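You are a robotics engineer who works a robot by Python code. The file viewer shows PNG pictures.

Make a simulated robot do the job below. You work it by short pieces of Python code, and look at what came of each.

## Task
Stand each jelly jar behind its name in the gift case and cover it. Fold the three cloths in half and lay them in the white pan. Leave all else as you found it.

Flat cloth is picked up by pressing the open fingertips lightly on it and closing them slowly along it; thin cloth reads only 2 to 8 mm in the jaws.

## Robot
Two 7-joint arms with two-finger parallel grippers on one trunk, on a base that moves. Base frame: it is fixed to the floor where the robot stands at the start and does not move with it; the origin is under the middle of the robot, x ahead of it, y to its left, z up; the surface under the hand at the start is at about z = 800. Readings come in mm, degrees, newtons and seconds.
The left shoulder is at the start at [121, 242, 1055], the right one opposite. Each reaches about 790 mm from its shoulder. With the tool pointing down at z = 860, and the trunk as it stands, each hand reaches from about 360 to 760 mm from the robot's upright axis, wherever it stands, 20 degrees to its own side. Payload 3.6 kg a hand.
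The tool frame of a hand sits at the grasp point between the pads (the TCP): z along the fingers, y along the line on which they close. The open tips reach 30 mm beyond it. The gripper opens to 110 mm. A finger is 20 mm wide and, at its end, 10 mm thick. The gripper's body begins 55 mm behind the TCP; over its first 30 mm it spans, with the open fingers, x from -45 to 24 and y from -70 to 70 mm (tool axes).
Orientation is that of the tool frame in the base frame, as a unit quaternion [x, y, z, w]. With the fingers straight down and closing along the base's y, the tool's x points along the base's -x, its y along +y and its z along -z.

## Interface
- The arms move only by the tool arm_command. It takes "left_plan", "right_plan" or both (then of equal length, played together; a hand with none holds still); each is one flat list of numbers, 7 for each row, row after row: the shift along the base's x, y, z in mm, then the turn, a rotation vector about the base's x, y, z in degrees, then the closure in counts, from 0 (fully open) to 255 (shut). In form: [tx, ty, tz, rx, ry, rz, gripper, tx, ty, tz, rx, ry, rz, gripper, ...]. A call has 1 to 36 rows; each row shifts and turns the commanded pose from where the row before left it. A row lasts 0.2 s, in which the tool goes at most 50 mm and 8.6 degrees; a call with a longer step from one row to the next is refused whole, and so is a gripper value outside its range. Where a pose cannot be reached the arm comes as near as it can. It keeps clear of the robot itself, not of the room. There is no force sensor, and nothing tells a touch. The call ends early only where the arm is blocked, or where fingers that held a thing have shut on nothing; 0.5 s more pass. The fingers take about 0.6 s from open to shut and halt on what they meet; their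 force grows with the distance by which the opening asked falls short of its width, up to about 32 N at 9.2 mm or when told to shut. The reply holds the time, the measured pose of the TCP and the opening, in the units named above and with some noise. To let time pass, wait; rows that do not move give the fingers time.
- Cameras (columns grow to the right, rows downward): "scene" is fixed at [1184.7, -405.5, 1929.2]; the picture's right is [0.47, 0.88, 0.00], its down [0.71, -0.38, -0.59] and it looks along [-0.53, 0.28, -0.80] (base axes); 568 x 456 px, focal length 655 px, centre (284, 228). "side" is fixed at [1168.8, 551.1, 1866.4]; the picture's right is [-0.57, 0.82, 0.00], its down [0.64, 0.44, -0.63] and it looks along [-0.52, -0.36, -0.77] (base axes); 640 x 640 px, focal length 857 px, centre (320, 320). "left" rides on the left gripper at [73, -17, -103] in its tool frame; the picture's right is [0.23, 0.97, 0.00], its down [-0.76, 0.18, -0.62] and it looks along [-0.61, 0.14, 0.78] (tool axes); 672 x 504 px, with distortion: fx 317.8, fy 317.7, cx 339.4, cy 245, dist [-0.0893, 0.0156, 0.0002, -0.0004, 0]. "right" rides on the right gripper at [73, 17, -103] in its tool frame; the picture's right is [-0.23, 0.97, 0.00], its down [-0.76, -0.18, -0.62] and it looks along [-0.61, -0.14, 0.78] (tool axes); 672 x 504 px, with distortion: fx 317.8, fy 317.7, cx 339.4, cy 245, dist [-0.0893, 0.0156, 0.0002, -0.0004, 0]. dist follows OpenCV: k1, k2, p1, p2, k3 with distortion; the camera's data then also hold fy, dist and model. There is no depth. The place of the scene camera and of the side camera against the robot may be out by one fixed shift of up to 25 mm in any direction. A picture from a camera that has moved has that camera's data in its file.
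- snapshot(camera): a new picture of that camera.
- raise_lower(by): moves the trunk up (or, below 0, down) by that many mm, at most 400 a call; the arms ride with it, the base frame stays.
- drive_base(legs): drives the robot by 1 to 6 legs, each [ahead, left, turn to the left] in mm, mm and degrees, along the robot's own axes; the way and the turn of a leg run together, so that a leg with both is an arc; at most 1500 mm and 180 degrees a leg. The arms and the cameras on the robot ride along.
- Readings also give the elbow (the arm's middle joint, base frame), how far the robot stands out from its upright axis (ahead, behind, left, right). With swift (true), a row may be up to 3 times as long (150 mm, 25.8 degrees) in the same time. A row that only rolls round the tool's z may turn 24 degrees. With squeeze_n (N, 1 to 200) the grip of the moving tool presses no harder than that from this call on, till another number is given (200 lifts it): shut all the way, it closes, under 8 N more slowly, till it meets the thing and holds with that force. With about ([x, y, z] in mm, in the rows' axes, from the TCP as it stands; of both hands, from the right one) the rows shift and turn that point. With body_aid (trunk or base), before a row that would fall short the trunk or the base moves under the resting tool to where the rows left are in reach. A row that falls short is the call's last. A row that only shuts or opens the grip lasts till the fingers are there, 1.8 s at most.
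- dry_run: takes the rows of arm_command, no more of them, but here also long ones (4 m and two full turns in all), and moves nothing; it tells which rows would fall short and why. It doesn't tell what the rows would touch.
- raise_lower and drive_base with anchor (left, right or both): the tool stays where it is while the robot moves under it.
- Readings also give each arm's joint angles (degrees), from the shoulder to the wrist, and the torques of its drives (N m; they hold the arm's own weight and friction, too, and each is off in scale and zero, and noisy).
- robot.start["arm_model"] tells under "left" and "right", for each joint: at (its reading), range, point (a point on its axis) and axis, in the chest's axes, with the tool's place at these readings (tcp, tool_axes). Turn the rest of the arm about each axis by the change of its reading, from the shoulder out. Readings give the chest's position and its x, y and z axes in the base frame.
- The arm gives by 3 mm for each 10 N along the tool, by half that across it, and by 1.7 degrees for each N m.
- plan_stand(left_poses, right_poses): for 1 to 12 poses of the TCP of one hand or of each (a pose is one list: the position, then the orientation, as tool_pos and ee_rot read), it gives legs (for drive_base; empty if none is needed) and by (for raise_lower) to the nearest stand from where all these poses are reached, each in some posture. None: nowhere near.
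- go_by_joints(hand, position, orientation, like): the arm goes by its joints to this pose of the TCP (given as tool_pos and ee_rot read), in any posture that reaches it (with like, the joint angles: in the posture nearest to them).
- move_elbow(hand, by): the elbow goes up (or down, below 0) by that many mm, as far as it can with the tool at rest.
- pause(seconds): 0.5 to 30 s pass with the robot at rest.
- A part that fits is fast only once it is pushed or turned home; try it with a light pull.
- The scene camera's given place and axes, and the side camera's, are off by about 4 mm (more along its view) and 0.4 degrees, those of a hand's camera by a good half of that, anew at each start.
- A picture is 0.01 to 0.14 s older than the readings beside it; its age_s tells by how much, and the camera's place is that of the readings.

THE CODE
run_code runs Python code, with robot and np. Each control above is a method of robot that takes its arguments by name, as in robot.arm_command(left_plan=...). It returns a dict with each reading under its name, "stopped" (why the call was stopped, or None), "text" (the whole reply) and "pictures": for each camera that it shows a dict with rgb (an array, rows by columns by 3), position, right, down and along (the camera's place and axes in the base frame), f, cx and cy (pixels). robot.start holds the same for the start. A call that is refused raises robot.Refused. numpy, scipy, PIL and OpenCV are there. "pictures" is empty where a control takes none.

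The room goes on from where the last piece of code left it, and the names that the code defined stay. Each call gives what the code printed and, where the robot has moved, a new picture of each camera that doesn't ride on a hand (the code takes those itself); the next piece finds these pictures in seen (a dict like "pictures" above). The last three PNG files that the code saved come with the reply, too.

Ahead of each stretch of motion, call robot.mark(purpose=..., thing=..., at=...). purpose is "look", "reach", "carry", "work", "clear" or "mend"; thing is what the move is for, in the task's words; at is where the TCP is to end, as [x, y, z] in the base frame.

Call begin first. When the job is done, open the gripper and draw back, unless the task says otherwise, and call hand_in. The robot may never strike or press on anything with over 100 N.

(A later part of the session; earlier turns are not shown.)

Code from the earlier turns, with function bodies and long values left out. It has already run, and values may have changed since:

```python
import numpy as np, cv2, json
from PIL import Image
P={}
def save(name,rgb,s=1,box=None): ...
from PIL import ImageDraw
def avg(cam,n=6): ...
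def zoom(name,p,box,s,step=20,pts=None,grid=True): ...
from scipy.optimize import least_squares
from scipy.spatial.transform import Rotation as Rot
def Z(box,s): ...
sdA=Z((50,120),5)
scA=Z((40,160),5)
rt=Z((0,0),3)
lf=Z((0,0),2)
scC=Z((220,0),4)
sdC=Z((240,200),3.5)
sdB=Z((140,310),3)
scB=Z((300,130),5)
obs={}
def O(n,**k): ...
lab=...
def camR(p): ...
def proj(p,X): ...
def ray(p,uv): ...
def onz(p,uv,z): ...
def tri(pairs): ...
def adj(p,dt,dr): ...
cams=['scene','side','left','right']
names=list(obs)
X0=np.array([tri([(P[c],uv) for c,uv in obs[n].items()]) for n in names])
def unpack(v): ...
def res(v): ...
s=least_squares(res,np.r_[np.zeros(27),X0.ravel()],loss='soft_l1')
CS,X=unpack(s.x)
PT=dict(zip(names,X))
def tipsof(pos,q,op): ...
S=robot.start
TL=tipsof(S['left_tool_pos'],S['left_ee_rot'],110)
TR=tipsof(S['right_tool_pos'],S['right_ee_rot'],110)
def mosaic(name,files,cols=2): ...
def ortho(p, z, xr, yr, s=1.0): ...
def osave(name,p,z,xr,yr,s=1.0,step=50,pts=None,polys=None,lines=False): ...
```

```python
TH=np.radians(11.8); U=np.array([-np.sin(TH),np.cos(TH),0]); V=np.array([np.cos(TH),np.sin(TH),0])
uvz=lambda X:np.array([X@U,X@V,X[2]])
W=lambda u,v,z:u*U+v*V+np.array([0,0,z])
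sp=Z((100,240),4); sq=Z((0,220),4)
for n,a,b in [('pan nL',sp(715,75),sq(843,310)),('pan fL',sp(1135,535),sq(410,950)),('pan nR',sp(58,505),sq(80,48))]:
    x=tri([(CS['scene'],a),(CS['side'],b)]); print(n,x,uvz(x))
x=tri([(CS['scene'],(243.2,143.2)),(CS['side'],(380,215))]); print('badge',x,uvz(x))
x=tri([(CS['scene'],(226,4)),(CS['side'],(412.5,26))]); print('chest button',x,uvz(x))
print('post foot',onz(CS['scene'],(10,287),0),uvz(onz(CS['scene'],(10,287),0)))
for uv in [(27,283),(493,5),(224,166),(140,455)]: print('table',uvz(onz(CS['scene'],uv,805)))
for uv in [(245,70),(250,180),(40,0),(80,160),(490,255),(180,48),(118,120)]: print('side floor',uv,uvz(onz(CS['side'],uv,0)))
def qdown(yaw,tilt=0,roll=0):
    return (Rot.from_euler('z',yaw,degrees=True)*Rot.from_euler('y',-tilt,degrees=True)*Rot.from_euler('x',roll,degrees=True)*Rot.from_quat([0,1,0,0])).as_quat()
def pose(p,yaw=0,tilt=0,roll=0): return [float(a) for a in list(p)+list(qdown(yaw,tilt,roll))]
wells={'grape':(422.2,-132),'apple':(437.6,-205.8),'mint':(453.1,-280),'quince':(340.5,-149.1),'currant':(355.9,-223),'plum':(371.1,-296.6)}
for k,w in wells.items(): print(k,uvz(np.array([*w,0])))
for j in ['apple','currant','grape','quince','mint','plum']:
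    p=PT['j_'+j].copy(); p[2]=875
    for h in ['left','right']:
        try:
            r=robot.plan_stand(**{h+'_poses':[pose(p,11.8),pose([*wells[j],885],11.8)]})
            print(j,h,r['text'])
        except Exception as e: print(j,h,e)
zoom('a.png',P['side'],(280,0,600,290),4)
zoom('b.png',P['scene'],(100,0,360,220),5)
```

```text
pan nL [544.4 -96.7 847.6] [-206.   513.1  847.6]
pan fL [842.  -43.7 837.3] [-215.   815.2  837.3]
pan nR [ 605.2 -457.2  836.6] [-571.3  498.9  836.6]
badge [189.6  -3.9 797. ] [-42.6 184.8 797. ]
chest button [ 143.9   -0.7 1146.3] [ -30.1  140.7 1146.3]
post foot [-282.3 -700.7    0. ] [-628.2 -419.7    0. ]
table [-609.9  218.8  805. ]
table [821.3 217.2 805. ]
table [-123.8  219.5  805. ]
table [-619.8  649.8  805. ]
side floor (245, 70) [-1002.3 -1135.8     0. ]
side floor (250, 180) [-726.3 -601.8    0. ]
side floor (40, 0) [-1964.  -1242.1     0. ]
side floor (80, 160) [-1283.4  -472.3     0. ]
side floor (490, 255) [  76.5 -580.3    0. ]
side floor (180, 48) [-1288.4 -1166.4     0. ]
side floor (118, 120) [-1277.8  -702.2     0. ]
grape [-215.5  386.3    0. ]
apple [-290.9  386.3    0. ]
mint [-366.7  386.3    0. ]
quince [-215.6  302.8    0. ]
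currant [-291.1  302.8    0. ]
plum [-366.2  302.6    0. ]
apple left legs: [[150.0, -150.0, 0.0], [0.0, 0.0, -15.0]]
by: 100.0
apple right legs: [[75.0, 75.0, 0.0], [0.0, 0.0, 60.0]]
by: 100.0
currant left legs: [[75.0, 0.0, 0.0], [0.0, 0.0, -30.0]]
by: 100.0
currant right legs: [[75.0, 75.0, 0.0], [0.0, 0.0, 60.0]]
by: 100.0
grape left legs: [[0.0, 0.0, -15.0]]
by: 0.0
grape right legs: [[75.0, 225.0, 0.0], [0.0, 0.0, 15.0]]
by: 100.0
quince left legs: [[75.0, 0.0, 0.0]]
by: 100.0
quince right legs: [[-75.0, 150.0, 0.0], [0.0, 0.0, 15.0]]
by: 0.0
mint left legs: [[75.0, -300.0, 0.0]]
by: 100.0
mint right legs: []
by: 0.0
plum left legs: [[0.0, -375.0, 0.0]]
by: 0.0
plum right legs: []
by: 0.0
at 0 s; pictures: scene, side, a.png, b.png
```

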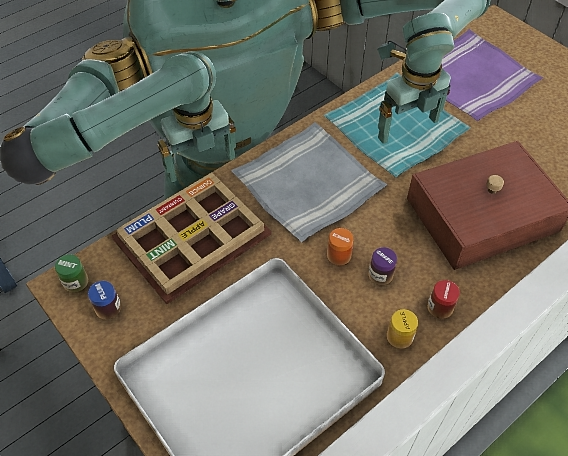

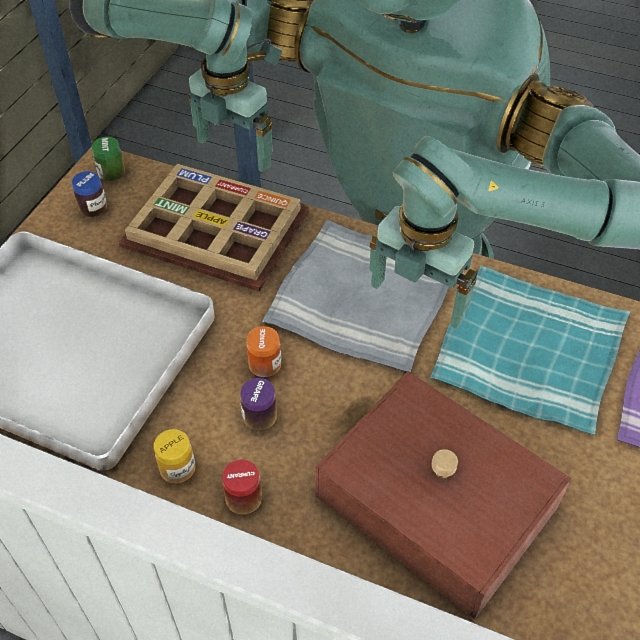

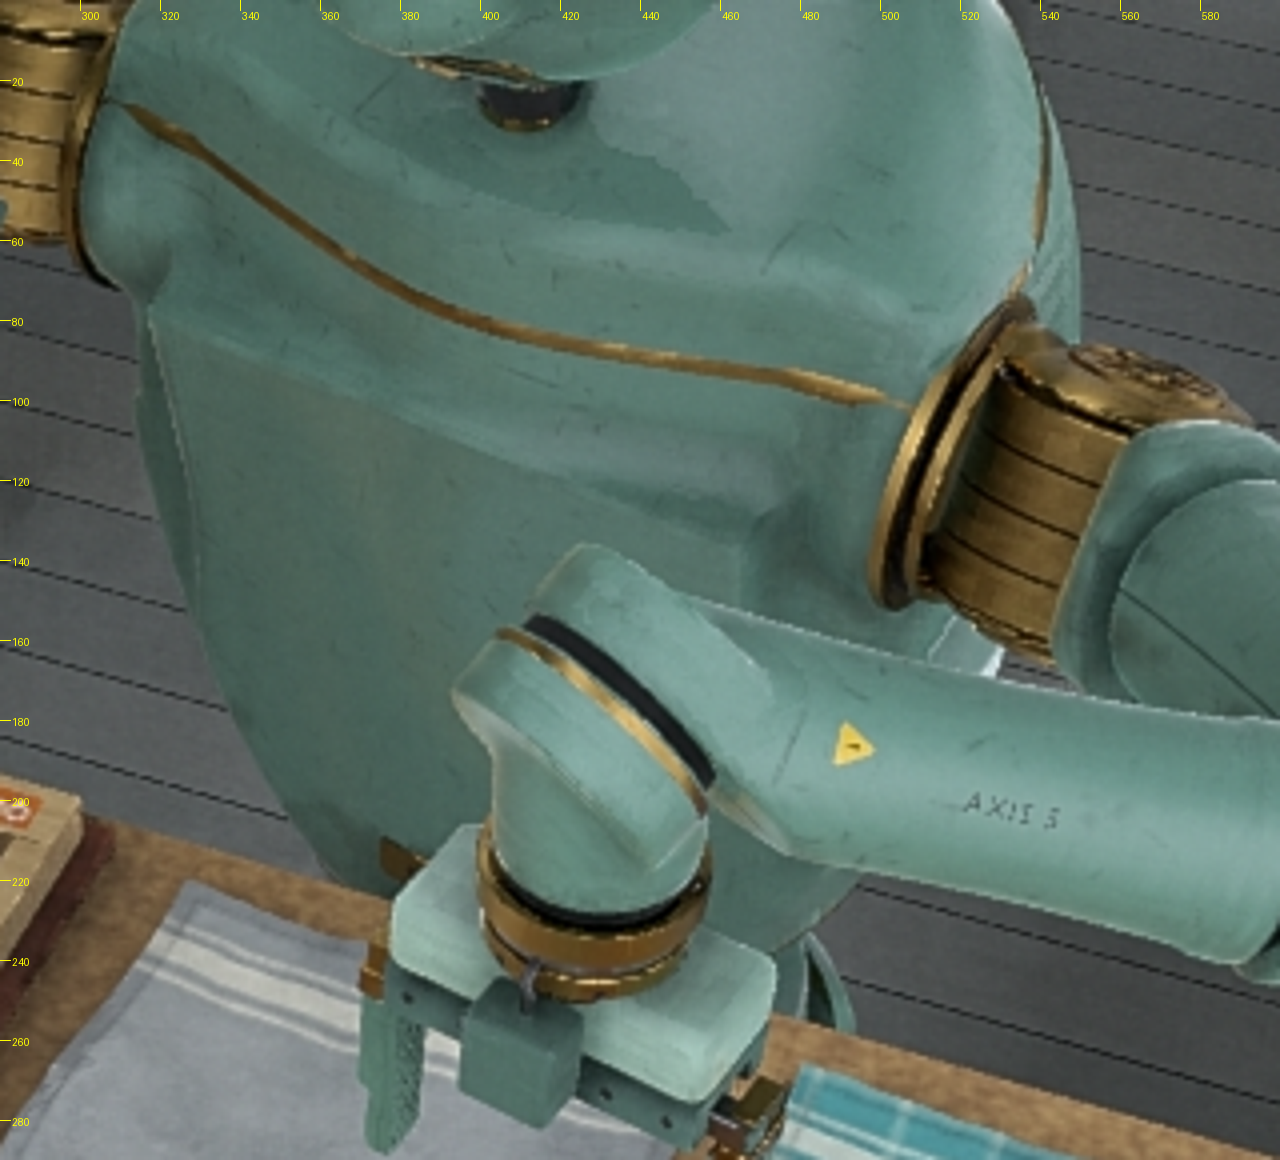

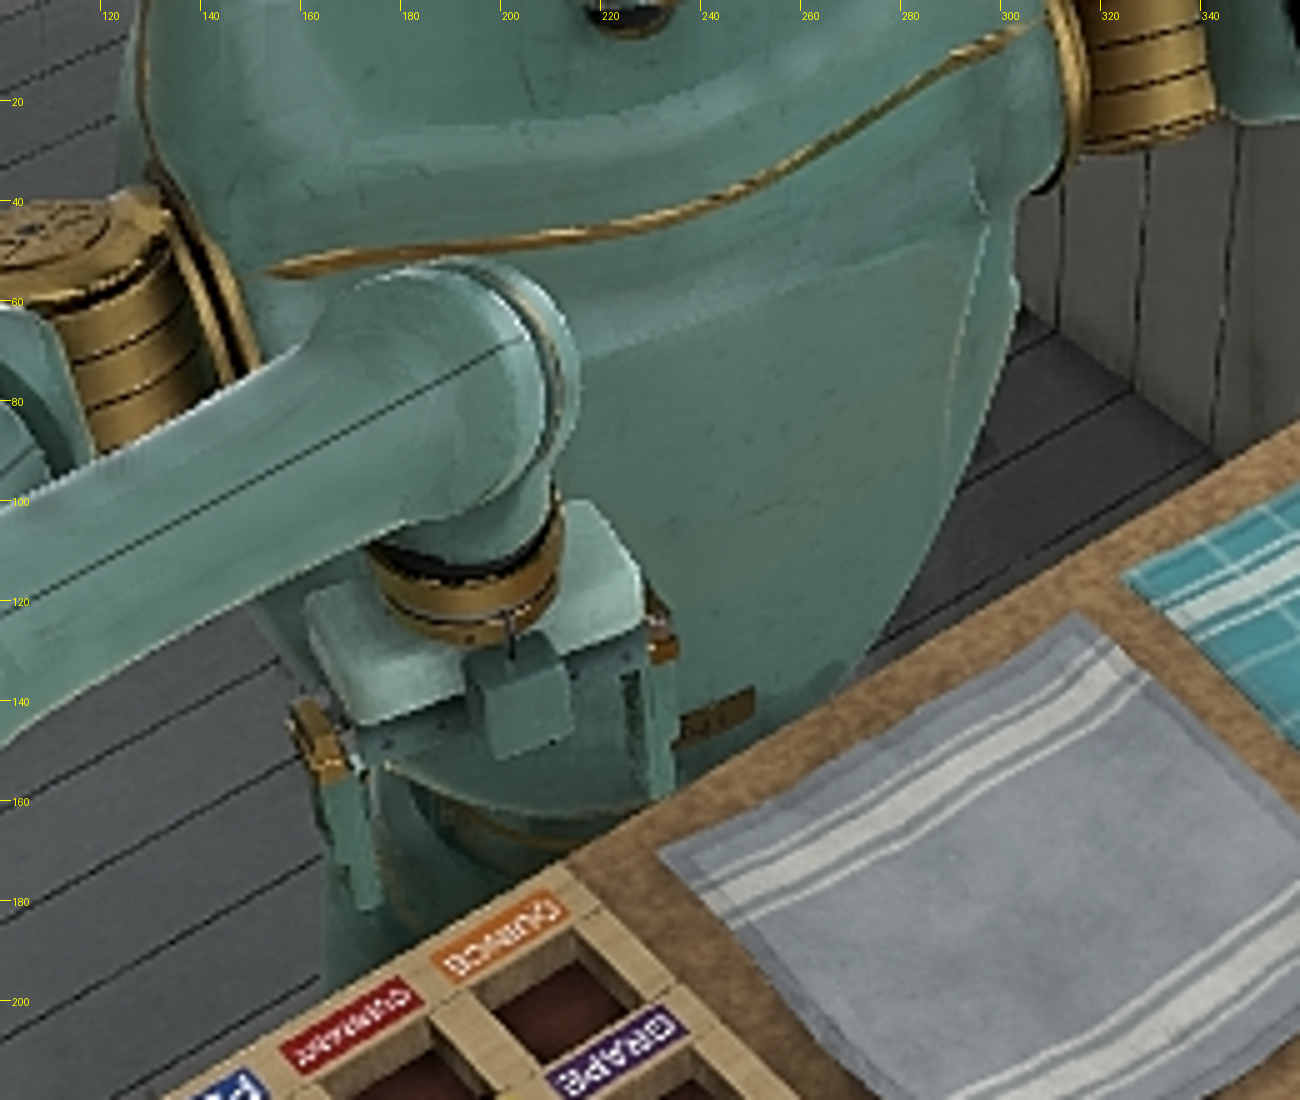

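```python
from scipy.spatial.transform import Slerp
from scipy.interpolate import PchipInterpolator
def RD(yaw,tilt=0,roll=0): return Rot.from_quat(qdown(yaw,tilt,roll))
ST={'r':robot.start}
CMD={h:[np.array(S[h+'_tool_pos']),Rot.from_quat(S[h+'_ee_rot']),0.] for h in ('left','right')}
def cnt(op): return float(np.clip(255*(1-op/110),0,255))
def rows_between(seq,start):
    p,R=start[0],start[1]; out=[]
    for q,Q,g in seq:
        out+=list(np.asarray(q,float)-p)+list(np.degrees((Q*R.inv()).as_rotvec()))+[g]; p,R=np.asarray(q,float),Q
    return [float(a) for a in out]
def standT(u0,v0,hd):
    # maps world poses seen from a hypothetical stand to the present stand
    x,y,h=ST['r']['robot x, y, heading']; Rz=Rot.from_euler('z',h-hd,degrees=True); o=W(u0,v0,0)
    return lambda p,R:(Rz.apply(np.asarray(p,float)-o)+np.array([x,y,0]),Rz*R)
def dry(stand=None,**plans):
    T=standT(*stand) if stand else (lambda p,R:(np.asarray(p,float),R))
    kw={h+'_plan':rows_between([(*T(p,R),100) for p,R in seq],CMD[h]) for h,seq in plans.items()}
    return robot.dry_run(**kw)
J={k:PT['j_'+k][:2].copy() for k in wells}
r=dry(right=[([*J['plum'],960],RD(11.8)),([*J['plum'],868],RD(11.8)),([*J['plum'],930],RD(11.8)),([*wells['plum'],930],RD(11.8)),([*wells['plum'],877],RD(11.8)),([*wells['plum'],930],RD(11.8)),([*J['mint'],930],RD(11.8)),([*J['mint'],868],RD(11.8)),([*J['mint'],960],RD(11.8)),([*wells['mint'],960],RD(11.8)),([*wells['mint'],877],RD(11.8))])
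print({k:v for k,v in r.items() if k!='pictures'})
r=dry(left=[([*J['apple'],960],RD(0)),([*J['apple'],868],RD(0))])
print({k:v for k,v in r.items() if k!='pictures'})
osave('t1.png',CS['scene'],836.5,(480,940),(-500,0),1.4,step=20)
osave('t2.png',CS['side'],836.5,(480,940),(-500,0),1.4,step=20)
mosaic('a.png',['t1.png','t2.png'])
```

```text
{'stopped': None, 'text': 'right hand would fall short: row 1, 2, 3, 4, 7, 8, 9, 10 (row 1: joint 1, 7 at its end (1 is at the shoulder); short by 113.0 mm and 5.0 degrees; another posture of the arm reaches the last pose; with body_aid the robot looks for a place from which the rows are in reach)', 'right hand would fall short': 'row 1, 2, 3, 4, 7, 8, 9, 10 (row 1: joint 1, 7 at its end (1 is at the shoulder); short by 113.0 mm and 5.0 degrees; another posture of the arm reaches the last pose; with body_aid the robot looks for a place from which the rows are in reach)'}
{'stopped': None, 'text': 'left hand would fall short: row 1, 2 (row 1: the arm is stretched; short by 108.0 mm and 0.0 degrees; no clear posture reaches the last pose from here; it does with the base 100.0 mm ahead and 0.0 to the left and the trunk moved by -150.0; with body_aid the robot looks for a place from which the rows are in reach)', 'left hand would fall short': 'row 1, 2 (row 1: the arm is stretched; short by 108.0 mm and 0.0 degrees; no clear posture reaches the last pose from here; it does with the base 100.0 mm ahead and 0.0 to the left and the trunk moved by -150.0; with body_aid the robot looks for a place from which the rows are in reach)'}
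at 0 s; pictures: scene, side, a.png
```

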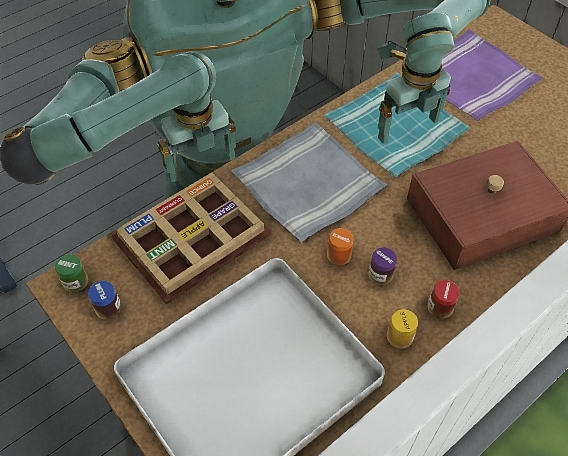

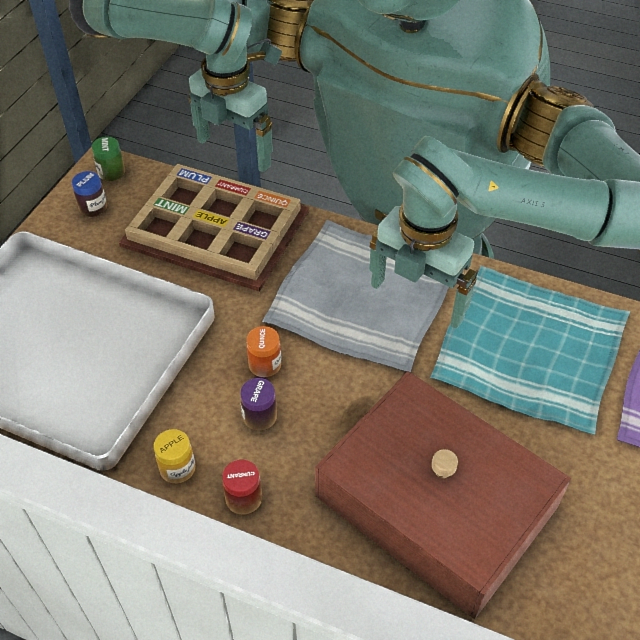

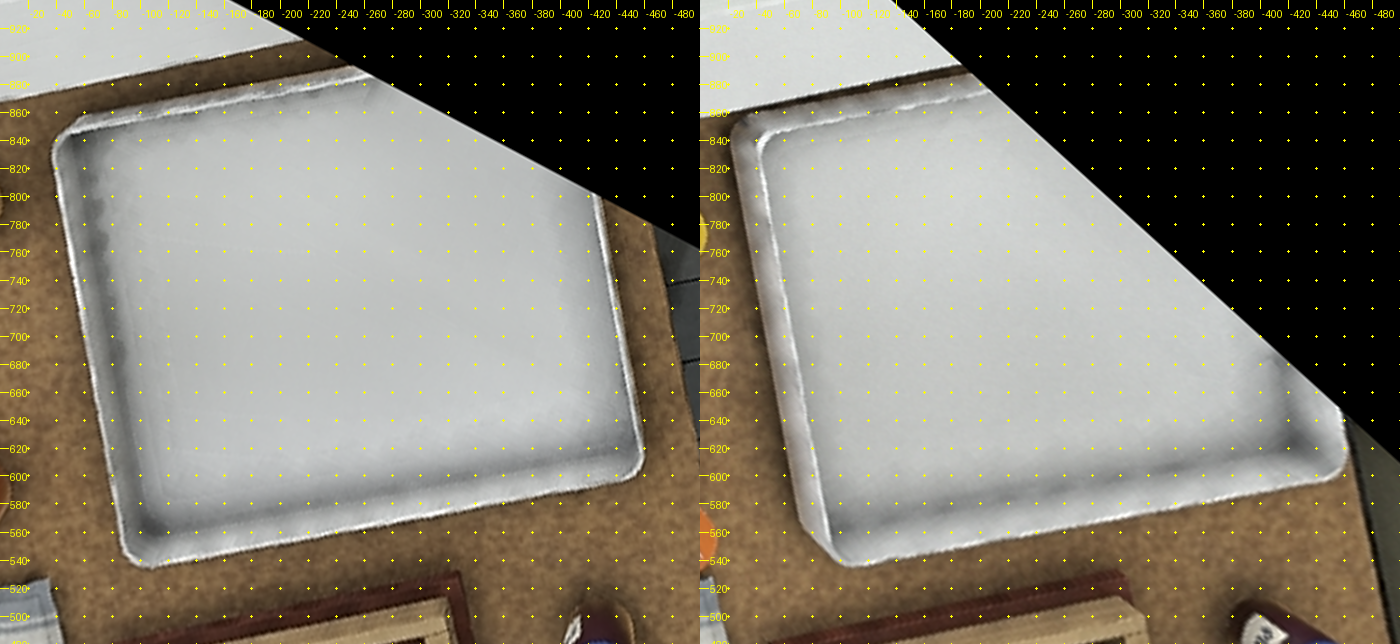

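```python
AM=S['arm_model']
def rodr(a,t):
    K=np.array([[0,-a[2],a[1]],[a[2],0,-a[0]],[-a[1],a[0],0]]); return np.eye(3)+np.sin(t)*K+(1-np.cos(t))*K@K
class Arm:
    def __init__(s,h):
        m=AM[h]; s.h=h; s.at=np.array(m['at']); s.rng=np.array(m['range']); s.pt=np.array(m['point']); a=np.array(m['axis']); s.ax=a/np.linalg.norm(a,axis=1)[:,None]
        s.tcp=np.array(m['tcp']); u,_,vt=np.linalg.svd(np.array(m['tool_axes']).T); s.R0=u@vt
    def fk(s,q):
        R=np.eye(3); t=np.zeros(3); pts=[]; axs=[]
        for i in range(7):
            pts.append(R@s.pt[i]+t); axs.append(R@s.ax[i])
            Ri=rodr(s.ax[i],np.radians(q[i]-s.at[i])); t=R@(s.pt[i]-Ri@s.pt[i])+t; R=R@Ri
        return R@s.tcp+t,R@s.R0,np.array(pts),np.array(axs)
    def ik(s,p,R,q0,it=60,center=0.0):
        q=np.array(q0,float)
        for k in range(it):
            x,Rx,pts,axs=s.fk(q); e=np.r_[p-x,200*Rot.from_matrix(R@Rx.T).as_rotvec()]
            if np.linalg.norm(e)<0.2 and (center==0 or k>12): break
            Jm=np.vstack([np.cross(axs,x-pts).T,200*axs.T]); 
            for _ in range(3):
                Ji=Jm.T@np.linalg.inv(Jm@Jm.T+100*np.eye(6)); dq=np.degrees(Ji@e)
                if center:
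                    mid=s.rng.mean(1); half=(s.rng[:,1]-s.rng[:,0])/2; g=-((q-mid)/half)**7*center
                    dq+=(np.eye(7)-Ji@Jm)@g
                hit=((q+dq>s.rng[:,1]-2)&(dq>0)&(q>=s.rng[:,1]-2.01))|((q+dq<s.rng[:,0]+2)&(dq<0)&(q<=s.rng[:,0]+2.01))
                hit&=np.abs(Jm).sum(0)>0
                if not hit.any(): break
                Jm[:,hit]=0
            m=np.abs(dq).max()
            if m>12: dq*=12/m
            q=np.clip(q+dq,s.rng[:,0]+2,s.rng[:,1]-2)
        x,Rx,pts,axs=s.fk(q); e=np.r_[p-x,200*Rot.from_matrix(R@Rx.T).as_rotvec()]
        return q,np.linalg.norm(e),pts
ARM={h:Arm(h) for h in ('left','right')}
def chest(stand=None):
    r=ST['r']; cp=np.array(r['chest position']); cR=np.array(r['chest axes']).T
    if stand:
        x,y,h=r['robot x, y, heading']; Rz=Rot.from_euler('z',stand[2]-h,degrees=True).as_matrix()
        cp=Rz@(cp-np.array([x,y,0]))+W(stand[0],stand[1],0); cR=Rz@cR
    return cp,cR
def track(h,seq,stand=None,q0=None,center=10,show=True,names=None):
    cp,cR=chest(stand); A=ARM[h]; q=np.array(q0 if q0 is not None else ST['r'][h+'_joint angles'])
    x,Rx,_,_=A.fk(q); p0=cR@x+cp; R0=Rot.from_matrix(cR@Rx); out=[]
    for i,(p,R) in enumerate(seq):
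        p=np.array(p,float); n=int(max(np.linalg.norm(p-p0)/50,np.degrees((R*R0.inv()).magnitude())/10,1))+1
        sl=Slerp([0,1],Rot.concatenate([R0,R])); em=0
        for t in np.linspace(0,1,n+1)[1:]:
            q,e,pts=A.ik(cR.T@(p0+(p-p0)*t-cp),cR.T@sl(t).as_matrix(),q,center=center); em=max(em,e)
        out.append((q.copy(),em,pts@cR.T+cp))
        if show: print(names[i] if names else i,p.round(),'q',q.round(),'err %.0f/%.0f'%(e,em),'elbow',(cR@pts[3]+cp).round())
        p0,R0=p,R
    return out
for yaw in (11.8,-20,-50,-78):
    print('yaw',yaw)
    track('right',[([*J['plum'],940],RD(yaw)),([*J['plum'],868],RD(yaw)),([*wells['plum'],930],RD(yaw)),([*wells['plum'],877],RD(yaw)),([*J['mint'],930],RD(yaw)),([*J['mint'],868],RD(yaw)),([*wells['mint'],960],RD(yaw)),([*wells['mint'],877],RD(yaw))])
```

```text
yaw 11.8
0 [ 469. -428.  940.] q [ 168.   65. -145.  109.  -94.   91. -169.] err 107/107 elbow [ 213. -517. 1173.]
1 [ 469. -428.  868.] q [ 168.   72. -145.  112. -101.   87. -169.] err 137/137 elbow [ 197. -532. 1144.]
2 [ 371. -297.  930.] q [ 141.   76. -112.  139. -112.  112. -166.] err 0/92 elbow [ 211. -537. 1104.]
3 [ 371. -297.  877.] q [ 126.   77. -108.  141. -120.  106. -162.] err 0/0 elbow [ 214. -540. 1079.]
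4 [ 382. -465.  930.] q [  26.  126.  -22.  123.  -86.   73. -169.] err 91/91 elbow [ 119. -500. 1232.]
5 [ 382. -465.  868.] q [  14.  127.  -24.  124.  -86.   57. -168.] err 65/78 elbow [ 157. -497. 1232.]
6 [ 453. -280.  960.] q [ -16.  128.   38.  121.  -89.   88. -168.] err 0/53 elbow [ 251. -477. 1216.]
7 [ 453. -280.  877.] q [ -27.  128.   35.  124.  -96.   75. -158.] err 0/0 elbow [ 279. -478. 1186.]
yaw -20
0 [ 469. -428.  940.] q [ 145.   77. -120.  108. -119.  116. -161.] err 32/32 elbow [ 204. -540. 1102.]
1 [ 469. -428.  868.] q [ 125.   79. -110.  109. -121.  105. -164.] err 0/0 elbow [ 204. -543. 1071.]
2 [ 371. -297.  930.] q [ 126.   77.  -95.  139. -116.  118. -137.] err 0/0 elbow [ 216. -538. 1085.]
3 [ 371. -297.  877.] q [ 117.   78.  -98.  141. -122.  109. -132.] err 0/0 elbow [ 215. -540. 1068.]
4 [ 382. -465.  930.] q [  43.  110.  -26.  120. -104.   99. -170.] err 0/0 elbow [ 104. -540. 1150.]
5 [ 382. -465.  868.] q [  28.  113.  -28.  122.  -99.   78. -161.] err 0/0 elbow [ 123. -533. 1169.]
6 [ 453. -280.  960.] q [ -15.  129.   37.  121.  -88.   87. -136.] err 0/0 elbow [ 250. -475. 1219.]
7 [ 453. -280.  877.] q [ -28.  127.   36.  124.  -97.   77. -127.] err 0/0 elbow [ 279. -480. 1182.]
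yaw -50
0 [ 469. -428.  940.] q [ 130.   78. -103.  108. -124.  122. -143.] err 0/0 elbow [ 207. -541. 1085.]
1 [ 469. -428.  868.] q [ 117.   80. -101.  109. -123.  108. -135.] err 0/0 elbow [ 204. -544. 1064.]
2 [ 371. -297.  930.] q [ 122.   77.  -91.  139. -117.  119. -107.] err 0/0 elbow [ 217. -539. 1080.]
3 [ 371. -297.  877.] q [ 114.   78.  -95.  141. -123.  110. -102.] err 0/0 elbow [ 215. -540. 1064.]
4 [ 382. -465.  930.] q [ 102.   97.  -73.  120. -127.  125. -150.] err 0/0 elbow [ 112. -554. 1064.]
5 [ 382. -465.  868.] q [  88.   98.  -73.  122. -122.  106. -140.] err 0/0 elbow [ 107. -554. 1069.]
6 [ 453. -280.  960.] q [ 121.   63.  -88.  121. -120.  123. -114.] err 0/0 elbow [ 282. -507. 1097.]
7 [ 453. -280.  877.] q [ 114.   65.  -97.  124. -121.  107. -105.] err 0/0 elbow [ 279. -511. 1073.]
yaw -78
0 [ 469. -428.  940.] q [ 127.   79.  -99.  108. -125.  123. -115.] err 0/0 elbow [ 207. -541. 1082.]
1 [ 469. -428.  868.] q [ 114.   80.  -98.  109. -123.  108. -107.] err 0/0 elbow [ 204. -544. 1062.]
2 [ 371. -297.  930.] q [ 120.   77.  -89.  139. -118.  120.  -79.] err 0/0 elbow [ 218. -539. 1079.]
3 [ 371. -297.  877.] q [ 112.   78.  -93.  141. -123.  110.  -75.] err 0/0 elbow [ 215. -540. 1063.]
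4 [ 382. -465.  930.] q [ 104.   97.  -75.  120. -128.  126. -122.] err 0/0 elbow [ 113. -555. 1063.]
5 [ 382. -465.  868.] q [  92.   98.  -77.  122. -123.  107. -112.] err 0/0 elbow [ 107. -554. 1065.]
6 [ 453. -280.  960.] q [ 121.   63.  -88.  121. -120.  124.  -86.] err 0/0 elbow [ 282. -507. 1096.]
7 [ 453. -280.  877.] q [ 114.   65.  -96.  124. -122.  108.  -78.] err 0/0 elbow [ 279. -511. 1072.]
at 0 s; pictures: none, as the robot has not moved
```

```python
def dtxt(r): return r['text']
print(dtxt(dry(right=[([*J['plum'],940],RD(-50)),([*J['plum'],868],RD(-50)),([*J['plum'],930],RD(-50)),([*wells['plum'],930],RD(-50)),([*wells['plum'],877],RD(-50)),([*wells['plum'],930],RD(-50)),([*J['mint'],930],RD(-50)),([*J['mint'],868],RD(-50)),([*J['mint'],960],RD(-50)),([*wells['mint'],960],RD(-50)),([*wells['mint'],877],RD(-50))])))
away=([380,-480,1000],RD(-50))
def jarseq(j,yp,tl,yq): return [([*J[j],950],RD(yp,tl)),([*J[j],868],RD(yp,tl)),([*J[j],960],RD(yp,tl)),([*wells[j],960],RD(yq,tl)),([*wells[j],877],RD(yq,tl))]
for j,yp,tl,yq in [('quince',-30,0,-78),('quince',-30,20,-78),('grape',-30,0,-78),('grape',-20,20,-78),('currant',-10,30,-78),('currant',-10,30,-60),('apple',-18,45,-78),('apple',-18,45,-60)]:
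    seq=[([486,223,1024],RD(0))]+jarseq(j,yp,tl,yq); print(j,yp,tl,yq)
    track('left',seq[1:])
    print(dtxt(dry(left=seq,right=[away]*len(seq))))
# chest front
ga=Z((280,0),4); gb=Z((100,0),5)
side_line=[ga(*p) for p in [(130,108),(200,152),(300,228),(400,290),(500,328),(600,347),(700,362),(800,378),(870,397)]]
scene_line=[gb(*p) for p in [(275,270),(350,257),(450,245),(550,237),(650,222),(750,186),(850,130),(950,66),(1010,35)]]
def curve_tri(l1,c1,l2,c2):
    l2=np.array(l2); t=np.linspace(0,len(l2)-1,300); L=np.stack([np.interp(t,range(len(l2)),l2[:,i]) for i in (0,1)],1); out=[]
    for a in l1:
        best=None
        for b in L:
            x=tri([(c1,a),(c2,b)]); e=np.linalg.norm(proj(c1,x)[0]-a)
            if best is None or e<best[0]: best=(e,x)
        out.append(np.r_[best[1],best[0]])
    return np.array(out)
print(curve_tri(side_line,CS['side'],scene_line,CS['scene']))
print(curve_tri([ga(*p) for p in [(160,325),(300,385),(400,425),(500,460),(600,485)]],CS['side'],[gb(*p) for p in [(580,360),(700,325),(800,290),(900,255),(985,228)]],CS['scene']))
```

```text
every row is in reach
quince -30 0 -78
0 [573.  29. 950.] q [ 116.   12.  -89.   77.  138. -117.   75.] err 0/0 elbow [ 428.  277. 1108.]
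1 [573.  29. 868.] q [ 106.   13.  -89.   79.  125. -111.   73.] err 0/0 elbow [ 432.  281. 1053.]
2 [573.  29. 960.] q [ 117.   12.  -88.   76.  139. -119.   76.] err 0/0 elbow [ 427.  276. 1112.]
3 [ 340. -149.  960.] q [ 123.  -15.  -84.   92.  141. -110.   66.] err 0/0 elbow [ 403.  133. 1139.]
4 [ 340. -149.  877.] q [ 111.  -15.  -91.   95.  128. -105.   66.] err 0/0 elbow [ 413.  131. 1080.]
every row is in reach
quince -30 20 -78
0 [573.  29. 950.] q [ 112.   22.  -84.   97.  113. -101.   77.] err 0/0 elbow [ 420.  331. 1087.]
1 [573.  29. 868.] q [102.  22. -86.  99. 100. -95.  76.] err 0/0 elbow [ 420.  334. 1033.]
2 [573.  29. 960.] q [ 113.   22.  -83.   97.  114. -102.   77.] err 0/0 elbow [ 420.  330. 1091.]
3 [ 340. -149.  960.] q [116.  -5. -81. 109. 118. -94.  67.] err 0/0 elbow [ 424.  185. 1109.]
4 [ 340. -149.  877.] q [106.  -5. -89. 111. 103. -90.  66.] err 0/0 elbow [ 429.  185. 1052.]
every row is in reach
grape -30 0 -78
0 [652.  78. 950.] q [ 113.    9.  -84.   54.  134. -124.   58.] err 0/0 elbow [ 432.  260. 1092.]
1 [652.  78. 868.] q [ 103.   10.  -82.   57.  122. -116.   55.] err 0/0 elbow [ 433.  267. 1040.]
2 [652.  78. 960.] q [ 113.    8.  -81.   53.  134. -127.   60.] err 0/0 elbow [ 432.  257. 1094.]
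3 [ 422. -132.  960.] q [ 119.  -11.  -85.   83.  140. -115.   54.] err 0/0 elbow [ 415.  156. 1124.]
4 [ 422. -132.  877.] q [ 109.  -10.  -90.   86.  127. -109.   53.] err 0/0 elbow [ 423.  158. 1067.]
every row is in reach
grape -20 20 -78
0 [652.  78. 950.] q [ 110.   21.  -82.   80.  111. -102.   70.] err 0/0 elbow [ 421.  329. 1077.]
1 [652.  78. 868.] q [100.  22. -82.  82.  99. -95.  69.] err 0/0 elbow [ 420.  333. 1027.]
2 [652.  78. 960.] q [ 110.   21.  -80.   80.  111. -104.   71.] err 0/0 elbow [ 422.  328. 1078.]
3 [ 422. -132.  960.] q [111.   0. -79. 100. 119. -98.  52.] err 0/0 elbow [ 432.  215. 1083.]
4 [ 422. -132.  877.] q [101.   1. -85. 102. 106. -93.  51.] err 0/0 elbow [ 432.  219. 1027.]
every row is in reach
currant -10 30 -78
0 [769. 140. 950.] q [106.  16. -75.  53.  94. -89.  52.] err 0/0 elbow [ 429.  299. 1061.]
1 [769. 140. 868.] q [ 98.  16. -76.  54.  85. -80.  51.] err 0/0 elbow [ 426.  303. 1016.]
2 [769. 140. 960.] q [106.  15. -72.  52.  93. -92.  53.] err 0/0 elbow [ 430.  296. 1061.]
3 [ 356. -223.  960.] q [112. -13. -81.  99. 104. -86.  61.] err 0/0 elbow [ 417.  145. 1086.]
4 [ 356. -223.  877.] q [102. -12. -89. 100.  91. -80.  60.] err 0/0 elbow [ 419.  147. 1032.]
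every row is in reach
currant -10 30 -60
0 [769. 140. 950.] q [106.  16. -75.  53.  94. -89.  52.] err 0/0 elbow [ 429.  299. 1061.]
1 [769. 140. 868.] q [ 98.  16. -76.  54.  85. -80.  51.] err 0/0 elbow [ 426.  303. 1016.]
2 [769. 140. 960.] q [106.  15. -72.  52.  93. -92.  53.] err 0/0 elbow [ 430.  296. 1061.]
3 [ 356. -223.  960.] q [117. -16. -84. 100. 102. -90.  85.] err 0/0 elbow [ 409.  131. 1111.]
4 [ 356. -223.  877.] q [106. -16. -92. 101.  88. -86.  87.] err 0/0 elbow [ 413.  129. 1051.]
every row is in reach
apple -18 45 -78
0 [784.  35. 950.] q [103.   8. -75.  54.  76. -70.  50.] err 0/0 elbow [ 434.  257. 1041.]
1 [784.  35. 868.] q [ 95.   8. -77.  53.  68. -62.  50.] err 0/0 elbow [429. 256. 999.]
2 [784.  35. 960.] q [103.   8. -72.  54.  76. -72.  50.] err 0/0 elbow [ 434.  255. 1043.]
3 [ 438. -206.  960.] q [100.  -1. -77. 100.  89. -74.  45.] err 0/0 elbow [ 431.  206. 1024.]
4 [ 438. -206.  877.] q [ 90.  -0. -83. 100.  77. -68.  42.] err 0/0 elbow [421. 212. 970.]
every row is in reach
apple -18 45 -60
0 [784.  35. 950.] q [103.   8. -75.  54.  76. -70.  50.] err 0/0 elbow [ 434.  257. 1041.]
1 [784.  35. 868.] q [ 95.   8. -77.  53.  68. -62.  50.] err 0/0 elbow [429. 256. 999.]
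2 [784.  35. 960.] q [103.   8. -72.  54.  76. -72.  50.] err 0/0 elbow [ 434.  255. 1043.]
3 [ 438. -206.  960.] q [104.  -4. -81. 104.  79. -83.  75.] err 0/0 elbow [ 430.  189. 1045.]
4 [ 438. -206.  877.] q [ 94.  -3. -88. 104.  66. -78.  74.] err 0/0 elbow [423. 194. 987.]
every row is in reach
[[ 171.7 -161.2 1103.7    0. ]
 [ 178.6 -123.3 1101.7    0. ]
 [ 196.9  -65.1 1100.1    0. ]
 [ 196.7  -19.7 1090.7    0.2]
 [ 132.8   -9.3 1040.4    0. ]
 [   5.9  -25.5  950.1    0. ]
 [-175.8  -56.8  821.6    0. ]
 [ 174.3  136.1 1102.     0. ]
 [ 164.   159.9 1097.4    0.1]]
[[ 310.7  -50.5 1131.5    1.9]
 [ 253.9  -26.3 1081.2    1.4]
 [ 209.9   -7.7 1043.     0.7]
 [ 201.2   31.8 1037.     0. ]
 [ 253.2   99.  1085.9    1.4]]
at 0 s; pictures: scene, side
```

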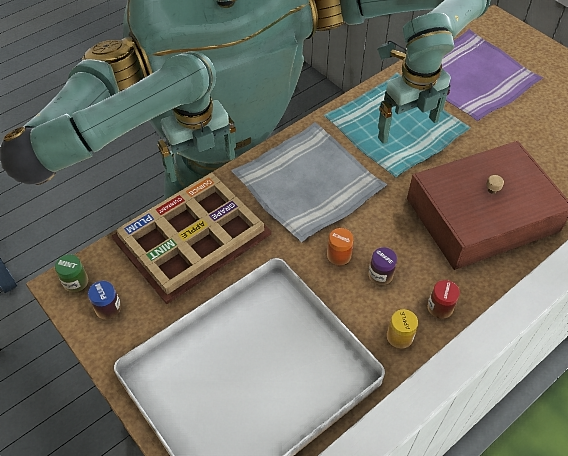

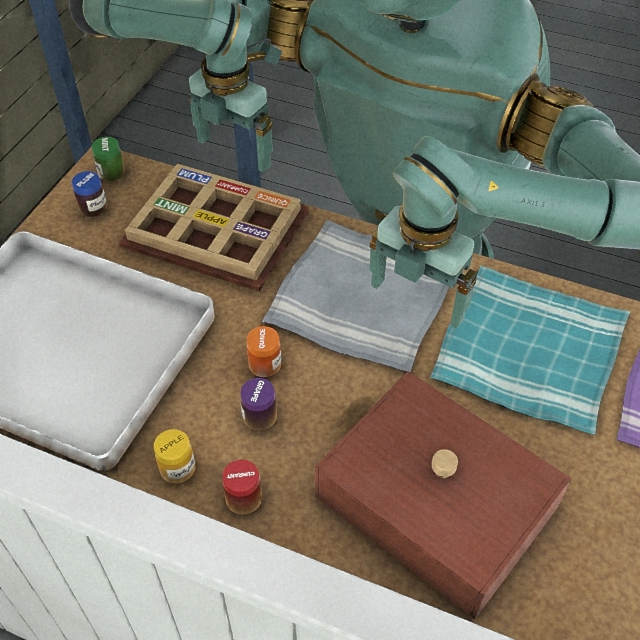

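```python
def vec_of(pos,q,op):
    R=Rot.from_quat(q)*Rot.from_quat([0,1,0,0]).inv(); a=R.as_euler('ZYX',degrees=True)
    return np.array([*pos,a[0],-a[1],a[2],op],float)
CV={h:vec_of(S[h+'_tool_pos'],S[h+'_ee_rot'],110) for h in ('left','right')}
def wp(p,yaw,tilt=0,roll=0,op=None,r=40,v=44): return dict(x=[*p,yaw,tilt,roll,op],r=r,v=v)
def gen(starts,wpss,acc=16,wmax=7.6):
    # starts: list of 7-vectors; wpss: list (per hand) of equally long waypoint lists -> rows of 7*n
    nh=len(starts); X=[np.concatenate(starts)]
    for k in range(len(wpss[0])):
        X.append(np.concatenate([[X[-1][7*j+i] if a is None else a for i,a in enumerate(w[k]['x'])] for j,w in enumerate(wpss)]).astype(float))
    wps=wpss[0]
    def dist(a,b):
        d=(b-a).reshape(nh,7); return max(max(np.linalg.norm(e[:3]),np.linalg.norm(e[3:6])*44/wmax,abs(e[6])*0.5) for e in d)
    L=[max(dist(X[i],X[i+1]),1e-3) for i in range(len(wps))]
    fr=[(0,0)]+[(min(wps[i]['r']/L[i],0.5),min(wps[i]['r']/L[i+1],0.5)) for i in range(len(wps)-1)]+[(0,0)]
    D=[X[0]]; Vm=[wps[0]['v']]
    for i in range(len(wps)):
        a=X[i]+(X[i+1]-X[i])*fr[i][1]; b=X[i+1]-(X[i+1]-X[i])*fr[i+1][0]
        for t in np.linspace(0,1,max(int(dist(a,b)/1.5),2)+1)[1:]: D.append(a+(b-a)*t); Vm.append(wps[i]['v'])
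        if i<len(wps)-1:
            c=X[i+1]+(X[i+2]-X[i+1])*fr[i+1][1]; vc=max(np.sqrt(acc*wps[i]['r']*1.2),5)
            for t in np.linspace(0,1,25)[1:]:
                D.append((1-t)**2*b+2*t*(1-t)*X[i+1]+t*t*c); Vm.append(min(wps[i]['v']*(1-t)+wps[i+1]['v']*t,vc if 0.3<t<0.7 else 99))
    D=np.array(D); ds=np.array([max(dist(D[i],D[i+1]),1e-6) for i in range(len(D)-1)]); v=np.array(Vm,float); v[0]=v[-1]=3
    for i in range(len(ds)): v[i+1]=min(v[i+1],np.sqrt(v[i]**2+2*acc*ds[i]))
    for i in range(len(ds)-1,-1,-1): v[i]=min(v[i],np.sqrt(v[i+1]**2+2*acc*ds[i]))
    T=np.r_[0,np.cumsum(2*ds/(v[1:]+v[:-1]))]; n=int(np.ceil(T[-1]-0.05)) or 1
    ts=np.linspace(0,T[-1],n+1)[1:]
    return np.stack([np.interp(ts,T,D[:,k]) for k in range(D.shape[1])],1)
def torows(start,A):
    return rows_between([(a[:3],RD(*a[3:6]),cnt(a[6])) for a in A],(start[:3],RD(*start[3:6])))
def show(r,hs=('left','right')):
    for h in hs:
        m=vec_of(r[h+'_tool_pos'],r[h+'_ee_rot'],r[h+'_opening'])
        print(h,'meas',m,'cmd',CV[h],'q',np.round(r[h+'_joint angles']),'tau',r[h+'_joint torques'])
    print('t',r['clock'],'stopped',r['stopped'],'base',r['robot x, y, heading'],'chest',r['chest position'],r['chest axes'][0])
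def plans(sync=False,**hw):
    hs=list(hw)
    if sync:
        A=gen([CV[h] for h in hs],[hw[h] for h in hs]); As={h:A[:,7*i:7*i+7] for i,h in enumerate(hs)}
    else:
        As={h:(hw[h] if isinstance(hw[h],np.ndarray) else gen([CV[h]],[hw[h]])) for h in hs}
        n=max(len(a) for a in As.values()); As={h:np.vstack([a]+[a[-1:]]*(n-len(a))) for h,a in As.items()}
    return As
def check(sync=False,**hw):
    As=plans(sync,**hw); n=len(next(iter(As.values()))); k=int(np.ceil(n/36)); idx=list(range(n-1,-1,-k))[::-1]
    t=robot.dry_run(**{h+'_plan':torows(CV[h],a[idx]) for h,a in As.items()})['text']; print(n,'rows:',t); return t.startswith('every row')
def go(sync=False,squeeze=None,force=False,**hw):
    As=plans(sync,**hw); n=len(next(iter(As.values())))
    if not force and not check(**As): raise RuntimeError('not in reach')
    for i in range(0,n,36):
        kw={h+'_plan':torows(CV[h],a[i:i+36]) for h,a in As.items()}
        if squeeze: kw['squeeze_n']=squeeze
        r=robot.arm_command(**kw); ST['r']=r
        for h,a in As.items(): CV[h]=a[i:i+36][-1].copy()
        if r['stopped']: print(r['text']); break
    show(r,list(As)); return r
def grip(squeeze=None,**ops):
    kw={h+'_plan':[0,0,0,0,0,0,cnt(o)] for h,o in ops.items()}
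    if squeeze: kw['squeeze_n']=squeeze
    r=robot.arm_command(**kw); ST['r']=r
    for h,o in ops.items(): CV[h][6]=o
    show(r,list(ops)); return r
robot.mark(purpose='reach',thing='plum jelly jar',at=[*map(float,J['plum']),868.])
r=go(right=[wp([*J['plum'],930],-50,op=74)])
print(r['text'])
p=avg('right'); H={'plum_hover':p}
def circ(c,r,z,n=24): return np.array([[c[0]+r*np.cos(t),c[1]+r*np.sin(t),z] for t in np.linspace(0,2*np.pi,n,endpoint=False)])
zoom('a.png',p,(0,0,672,400),2,pts=proj(p,np.vstack([circ(J['plum'],23.5,868.3),circ(J['plum'],23.5,805),circ(J['mint'],23.5,868.3)])))
```

```text
9 rows: every row is in reach
right meas [ 468.5 -427.1  930.5  -49.8    0.    -0.4   75. ] cmd [ 469.  -427.9  930.   -50.     0.     0.    74. ] q [ 115.   79.  -88.  108. -129.  125. -144.] tau [9.71, -2.21, 5.8, -1.53, -0.06, -0.06, 0.26]
t 3.0 stopped None base [1.1, -0.9, 0.0] chest [102.6, 0.3, 1060.1] [0.9589, 0.0, -0.2838]
clock: 3.0
left_tool_pos: [486.2, 223.0, 1023.7]
left_ee_rot: [-0.001, 1.0, -0.005, -0.004]
left_opening: 110.0
left_joint angles: [131.4, 48.9, -91.8, 108.3, 155.8, -125.4, 105.4]
left_joint torques: [14.72, -2.72, 4.96, -0.97, -0.07, 0.1, -0.24]
left_elbow: [326.9, 458.0, 1150.1]
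right_tool_pos: [468.5, -427.1, 930.5]
right_ee_rot: [0.421, 0.907, -0.003, -0.001]
right_opening: 75.0
right_joint angles: [115.4, 78.9, -87.9, 108.3, -128.6, 124.6, -143.9]
right_joint torques: [9.71, -2.21, 5.8, -1.53, -0.06, -0.06, 0.26]
right_elbow: [209.1, -542.1, 1069.9]
right joints allow a turn about the tool's z of: [340.0, -30.0]
trunk travel left (down, up): [-173.0, 590.0]
robot x, y, heading: [1.1, -0.9, 0.0]
stands out: [540.0, 270.0, 520.0, 610.0]
chest position: [102.6, 0.3, 1060.1]
chest axes: [[0.9589, 0.0, -0.2838], [0.0, 1.0, 0.0], [0.2838, 0.0, 0.9589]]
at 3 s; pictures: scene, side, a.png
```

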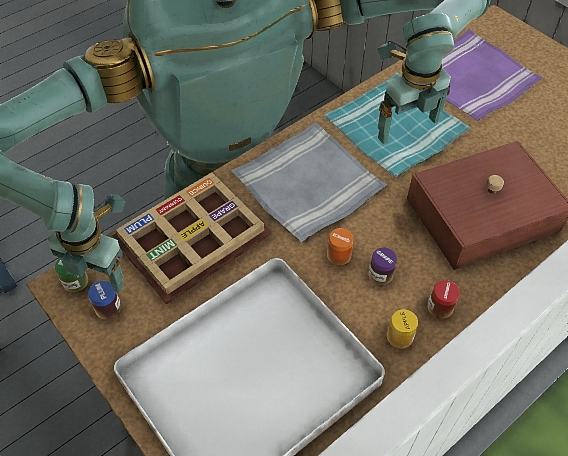

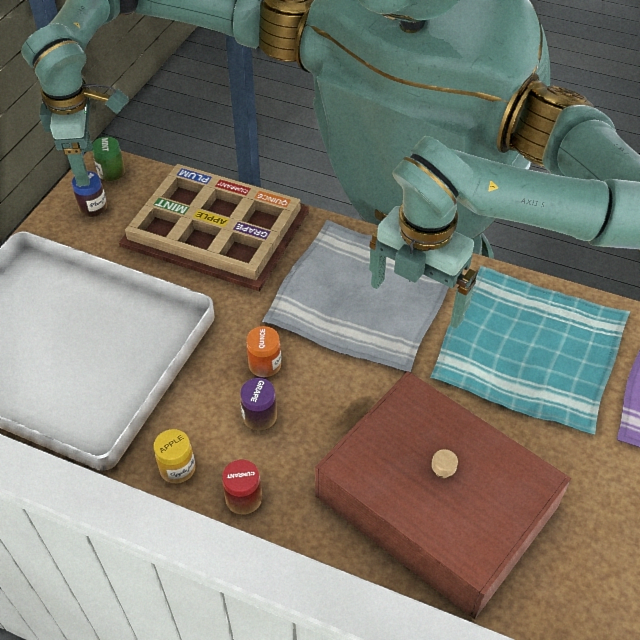

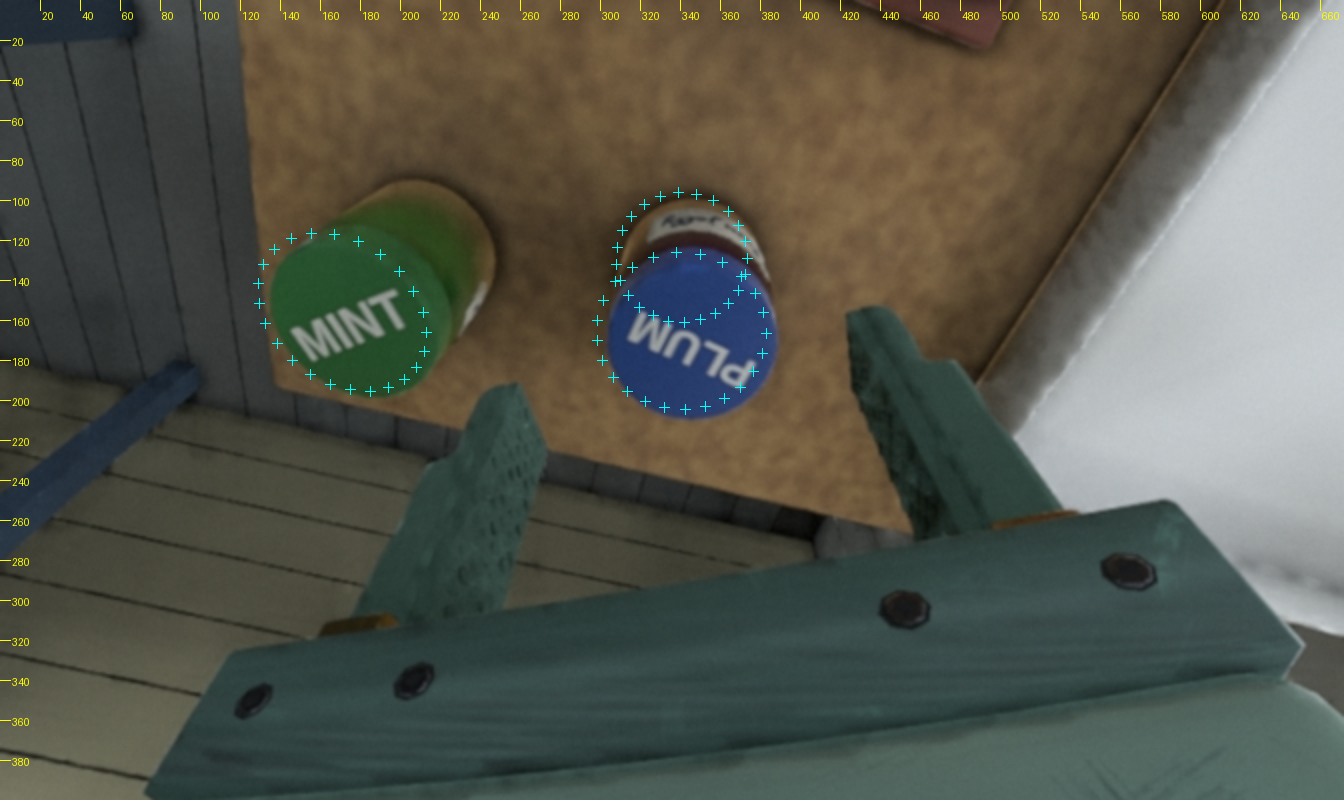

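```python
def nomcam(h):
    sg=-1 if h=='left' else 1
    # camera in the tool frame, from the told place at the start
    R=Rot.from_quat(S[h+'_ee_rot']).as_matrix(); p=P[h]; q={k:p[k] for k in ('f','fy','cx','cy','dist')}
    al=np.array([-73,-17*sg,93.]); al/=np.linalg.norm(al)
    q['position']=np.array([73,17.*sg,-103]); rt_=np.array([-17*sg,73,0.]); rt_/=np.linalg.norm(rt_)
    q['along']=al; q['right']=rt_; q['down']=np.cross(al,rt_)
    return q,[R.T@(p['position']-S[h+'_tool_pos'])]+[R.T@p[k] for k in ('right','down','along')]
np.set_printoptions(precision=3)
NC={}
for h in ('left','right'):
    NC[h],m=nomcam(h); print(m,[NC[h][k] for k in ('right','down','along')])
np.set_printoptions(precision=1)
def fing(op): return np.array([[x,sy*op/2,z] for sy in(-1,1) for x in (-10,10) for z in (30,15,0,-15,-30)])
zoom('t1.png',P['right'],(150,170,270,290),6,pts=proj(NC['right'],fing(110)))
zoom('t2.png',P['right'],(440,130,560,250),6,pts=proj(NC['right'],fing(110)))
zoom('t3.png',P['left'],(120,130,240,250),6,pts=proj(NC['left'],fing(110)))
zoom('t4.png',P['left'],(410,170,530,290),6,pts=proj(NC['left'],fing(110)))
mosaic('a.png',['t1.png','t2.png','t3.png','t4.png'])
zoom('b.png',H['plum_hover'],(200,80,500,290),4.5,pts=proj(NC['right'],fing(75)))
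```

```text
[array([  73.353,  -16.78 , -103.03 ]), array([0.226, 0.974, 0.   ]), array([-0.762,  0.177, -0.623]), array([-0.606,  0.141,  0.783])] [array([0.227, 0.974, 0.   ]), array([-0.758,  0.177, -0.628]), array([-0.611,  0.142,  0.779])]
[array([  73.331,   17.121, -101.491]), array([-0.226,  0.974,  0.002]), array([-0.763, -0.176, -0.623]), array([-0.606, -0.142,  0.783])] [array([-0.227,  0.974,  0.   ]), array([-0.758, -0.177, -0.628]), array([-0.611, -0.142,  0.779])]
at 3 s; pictures: a.png, b.png
```

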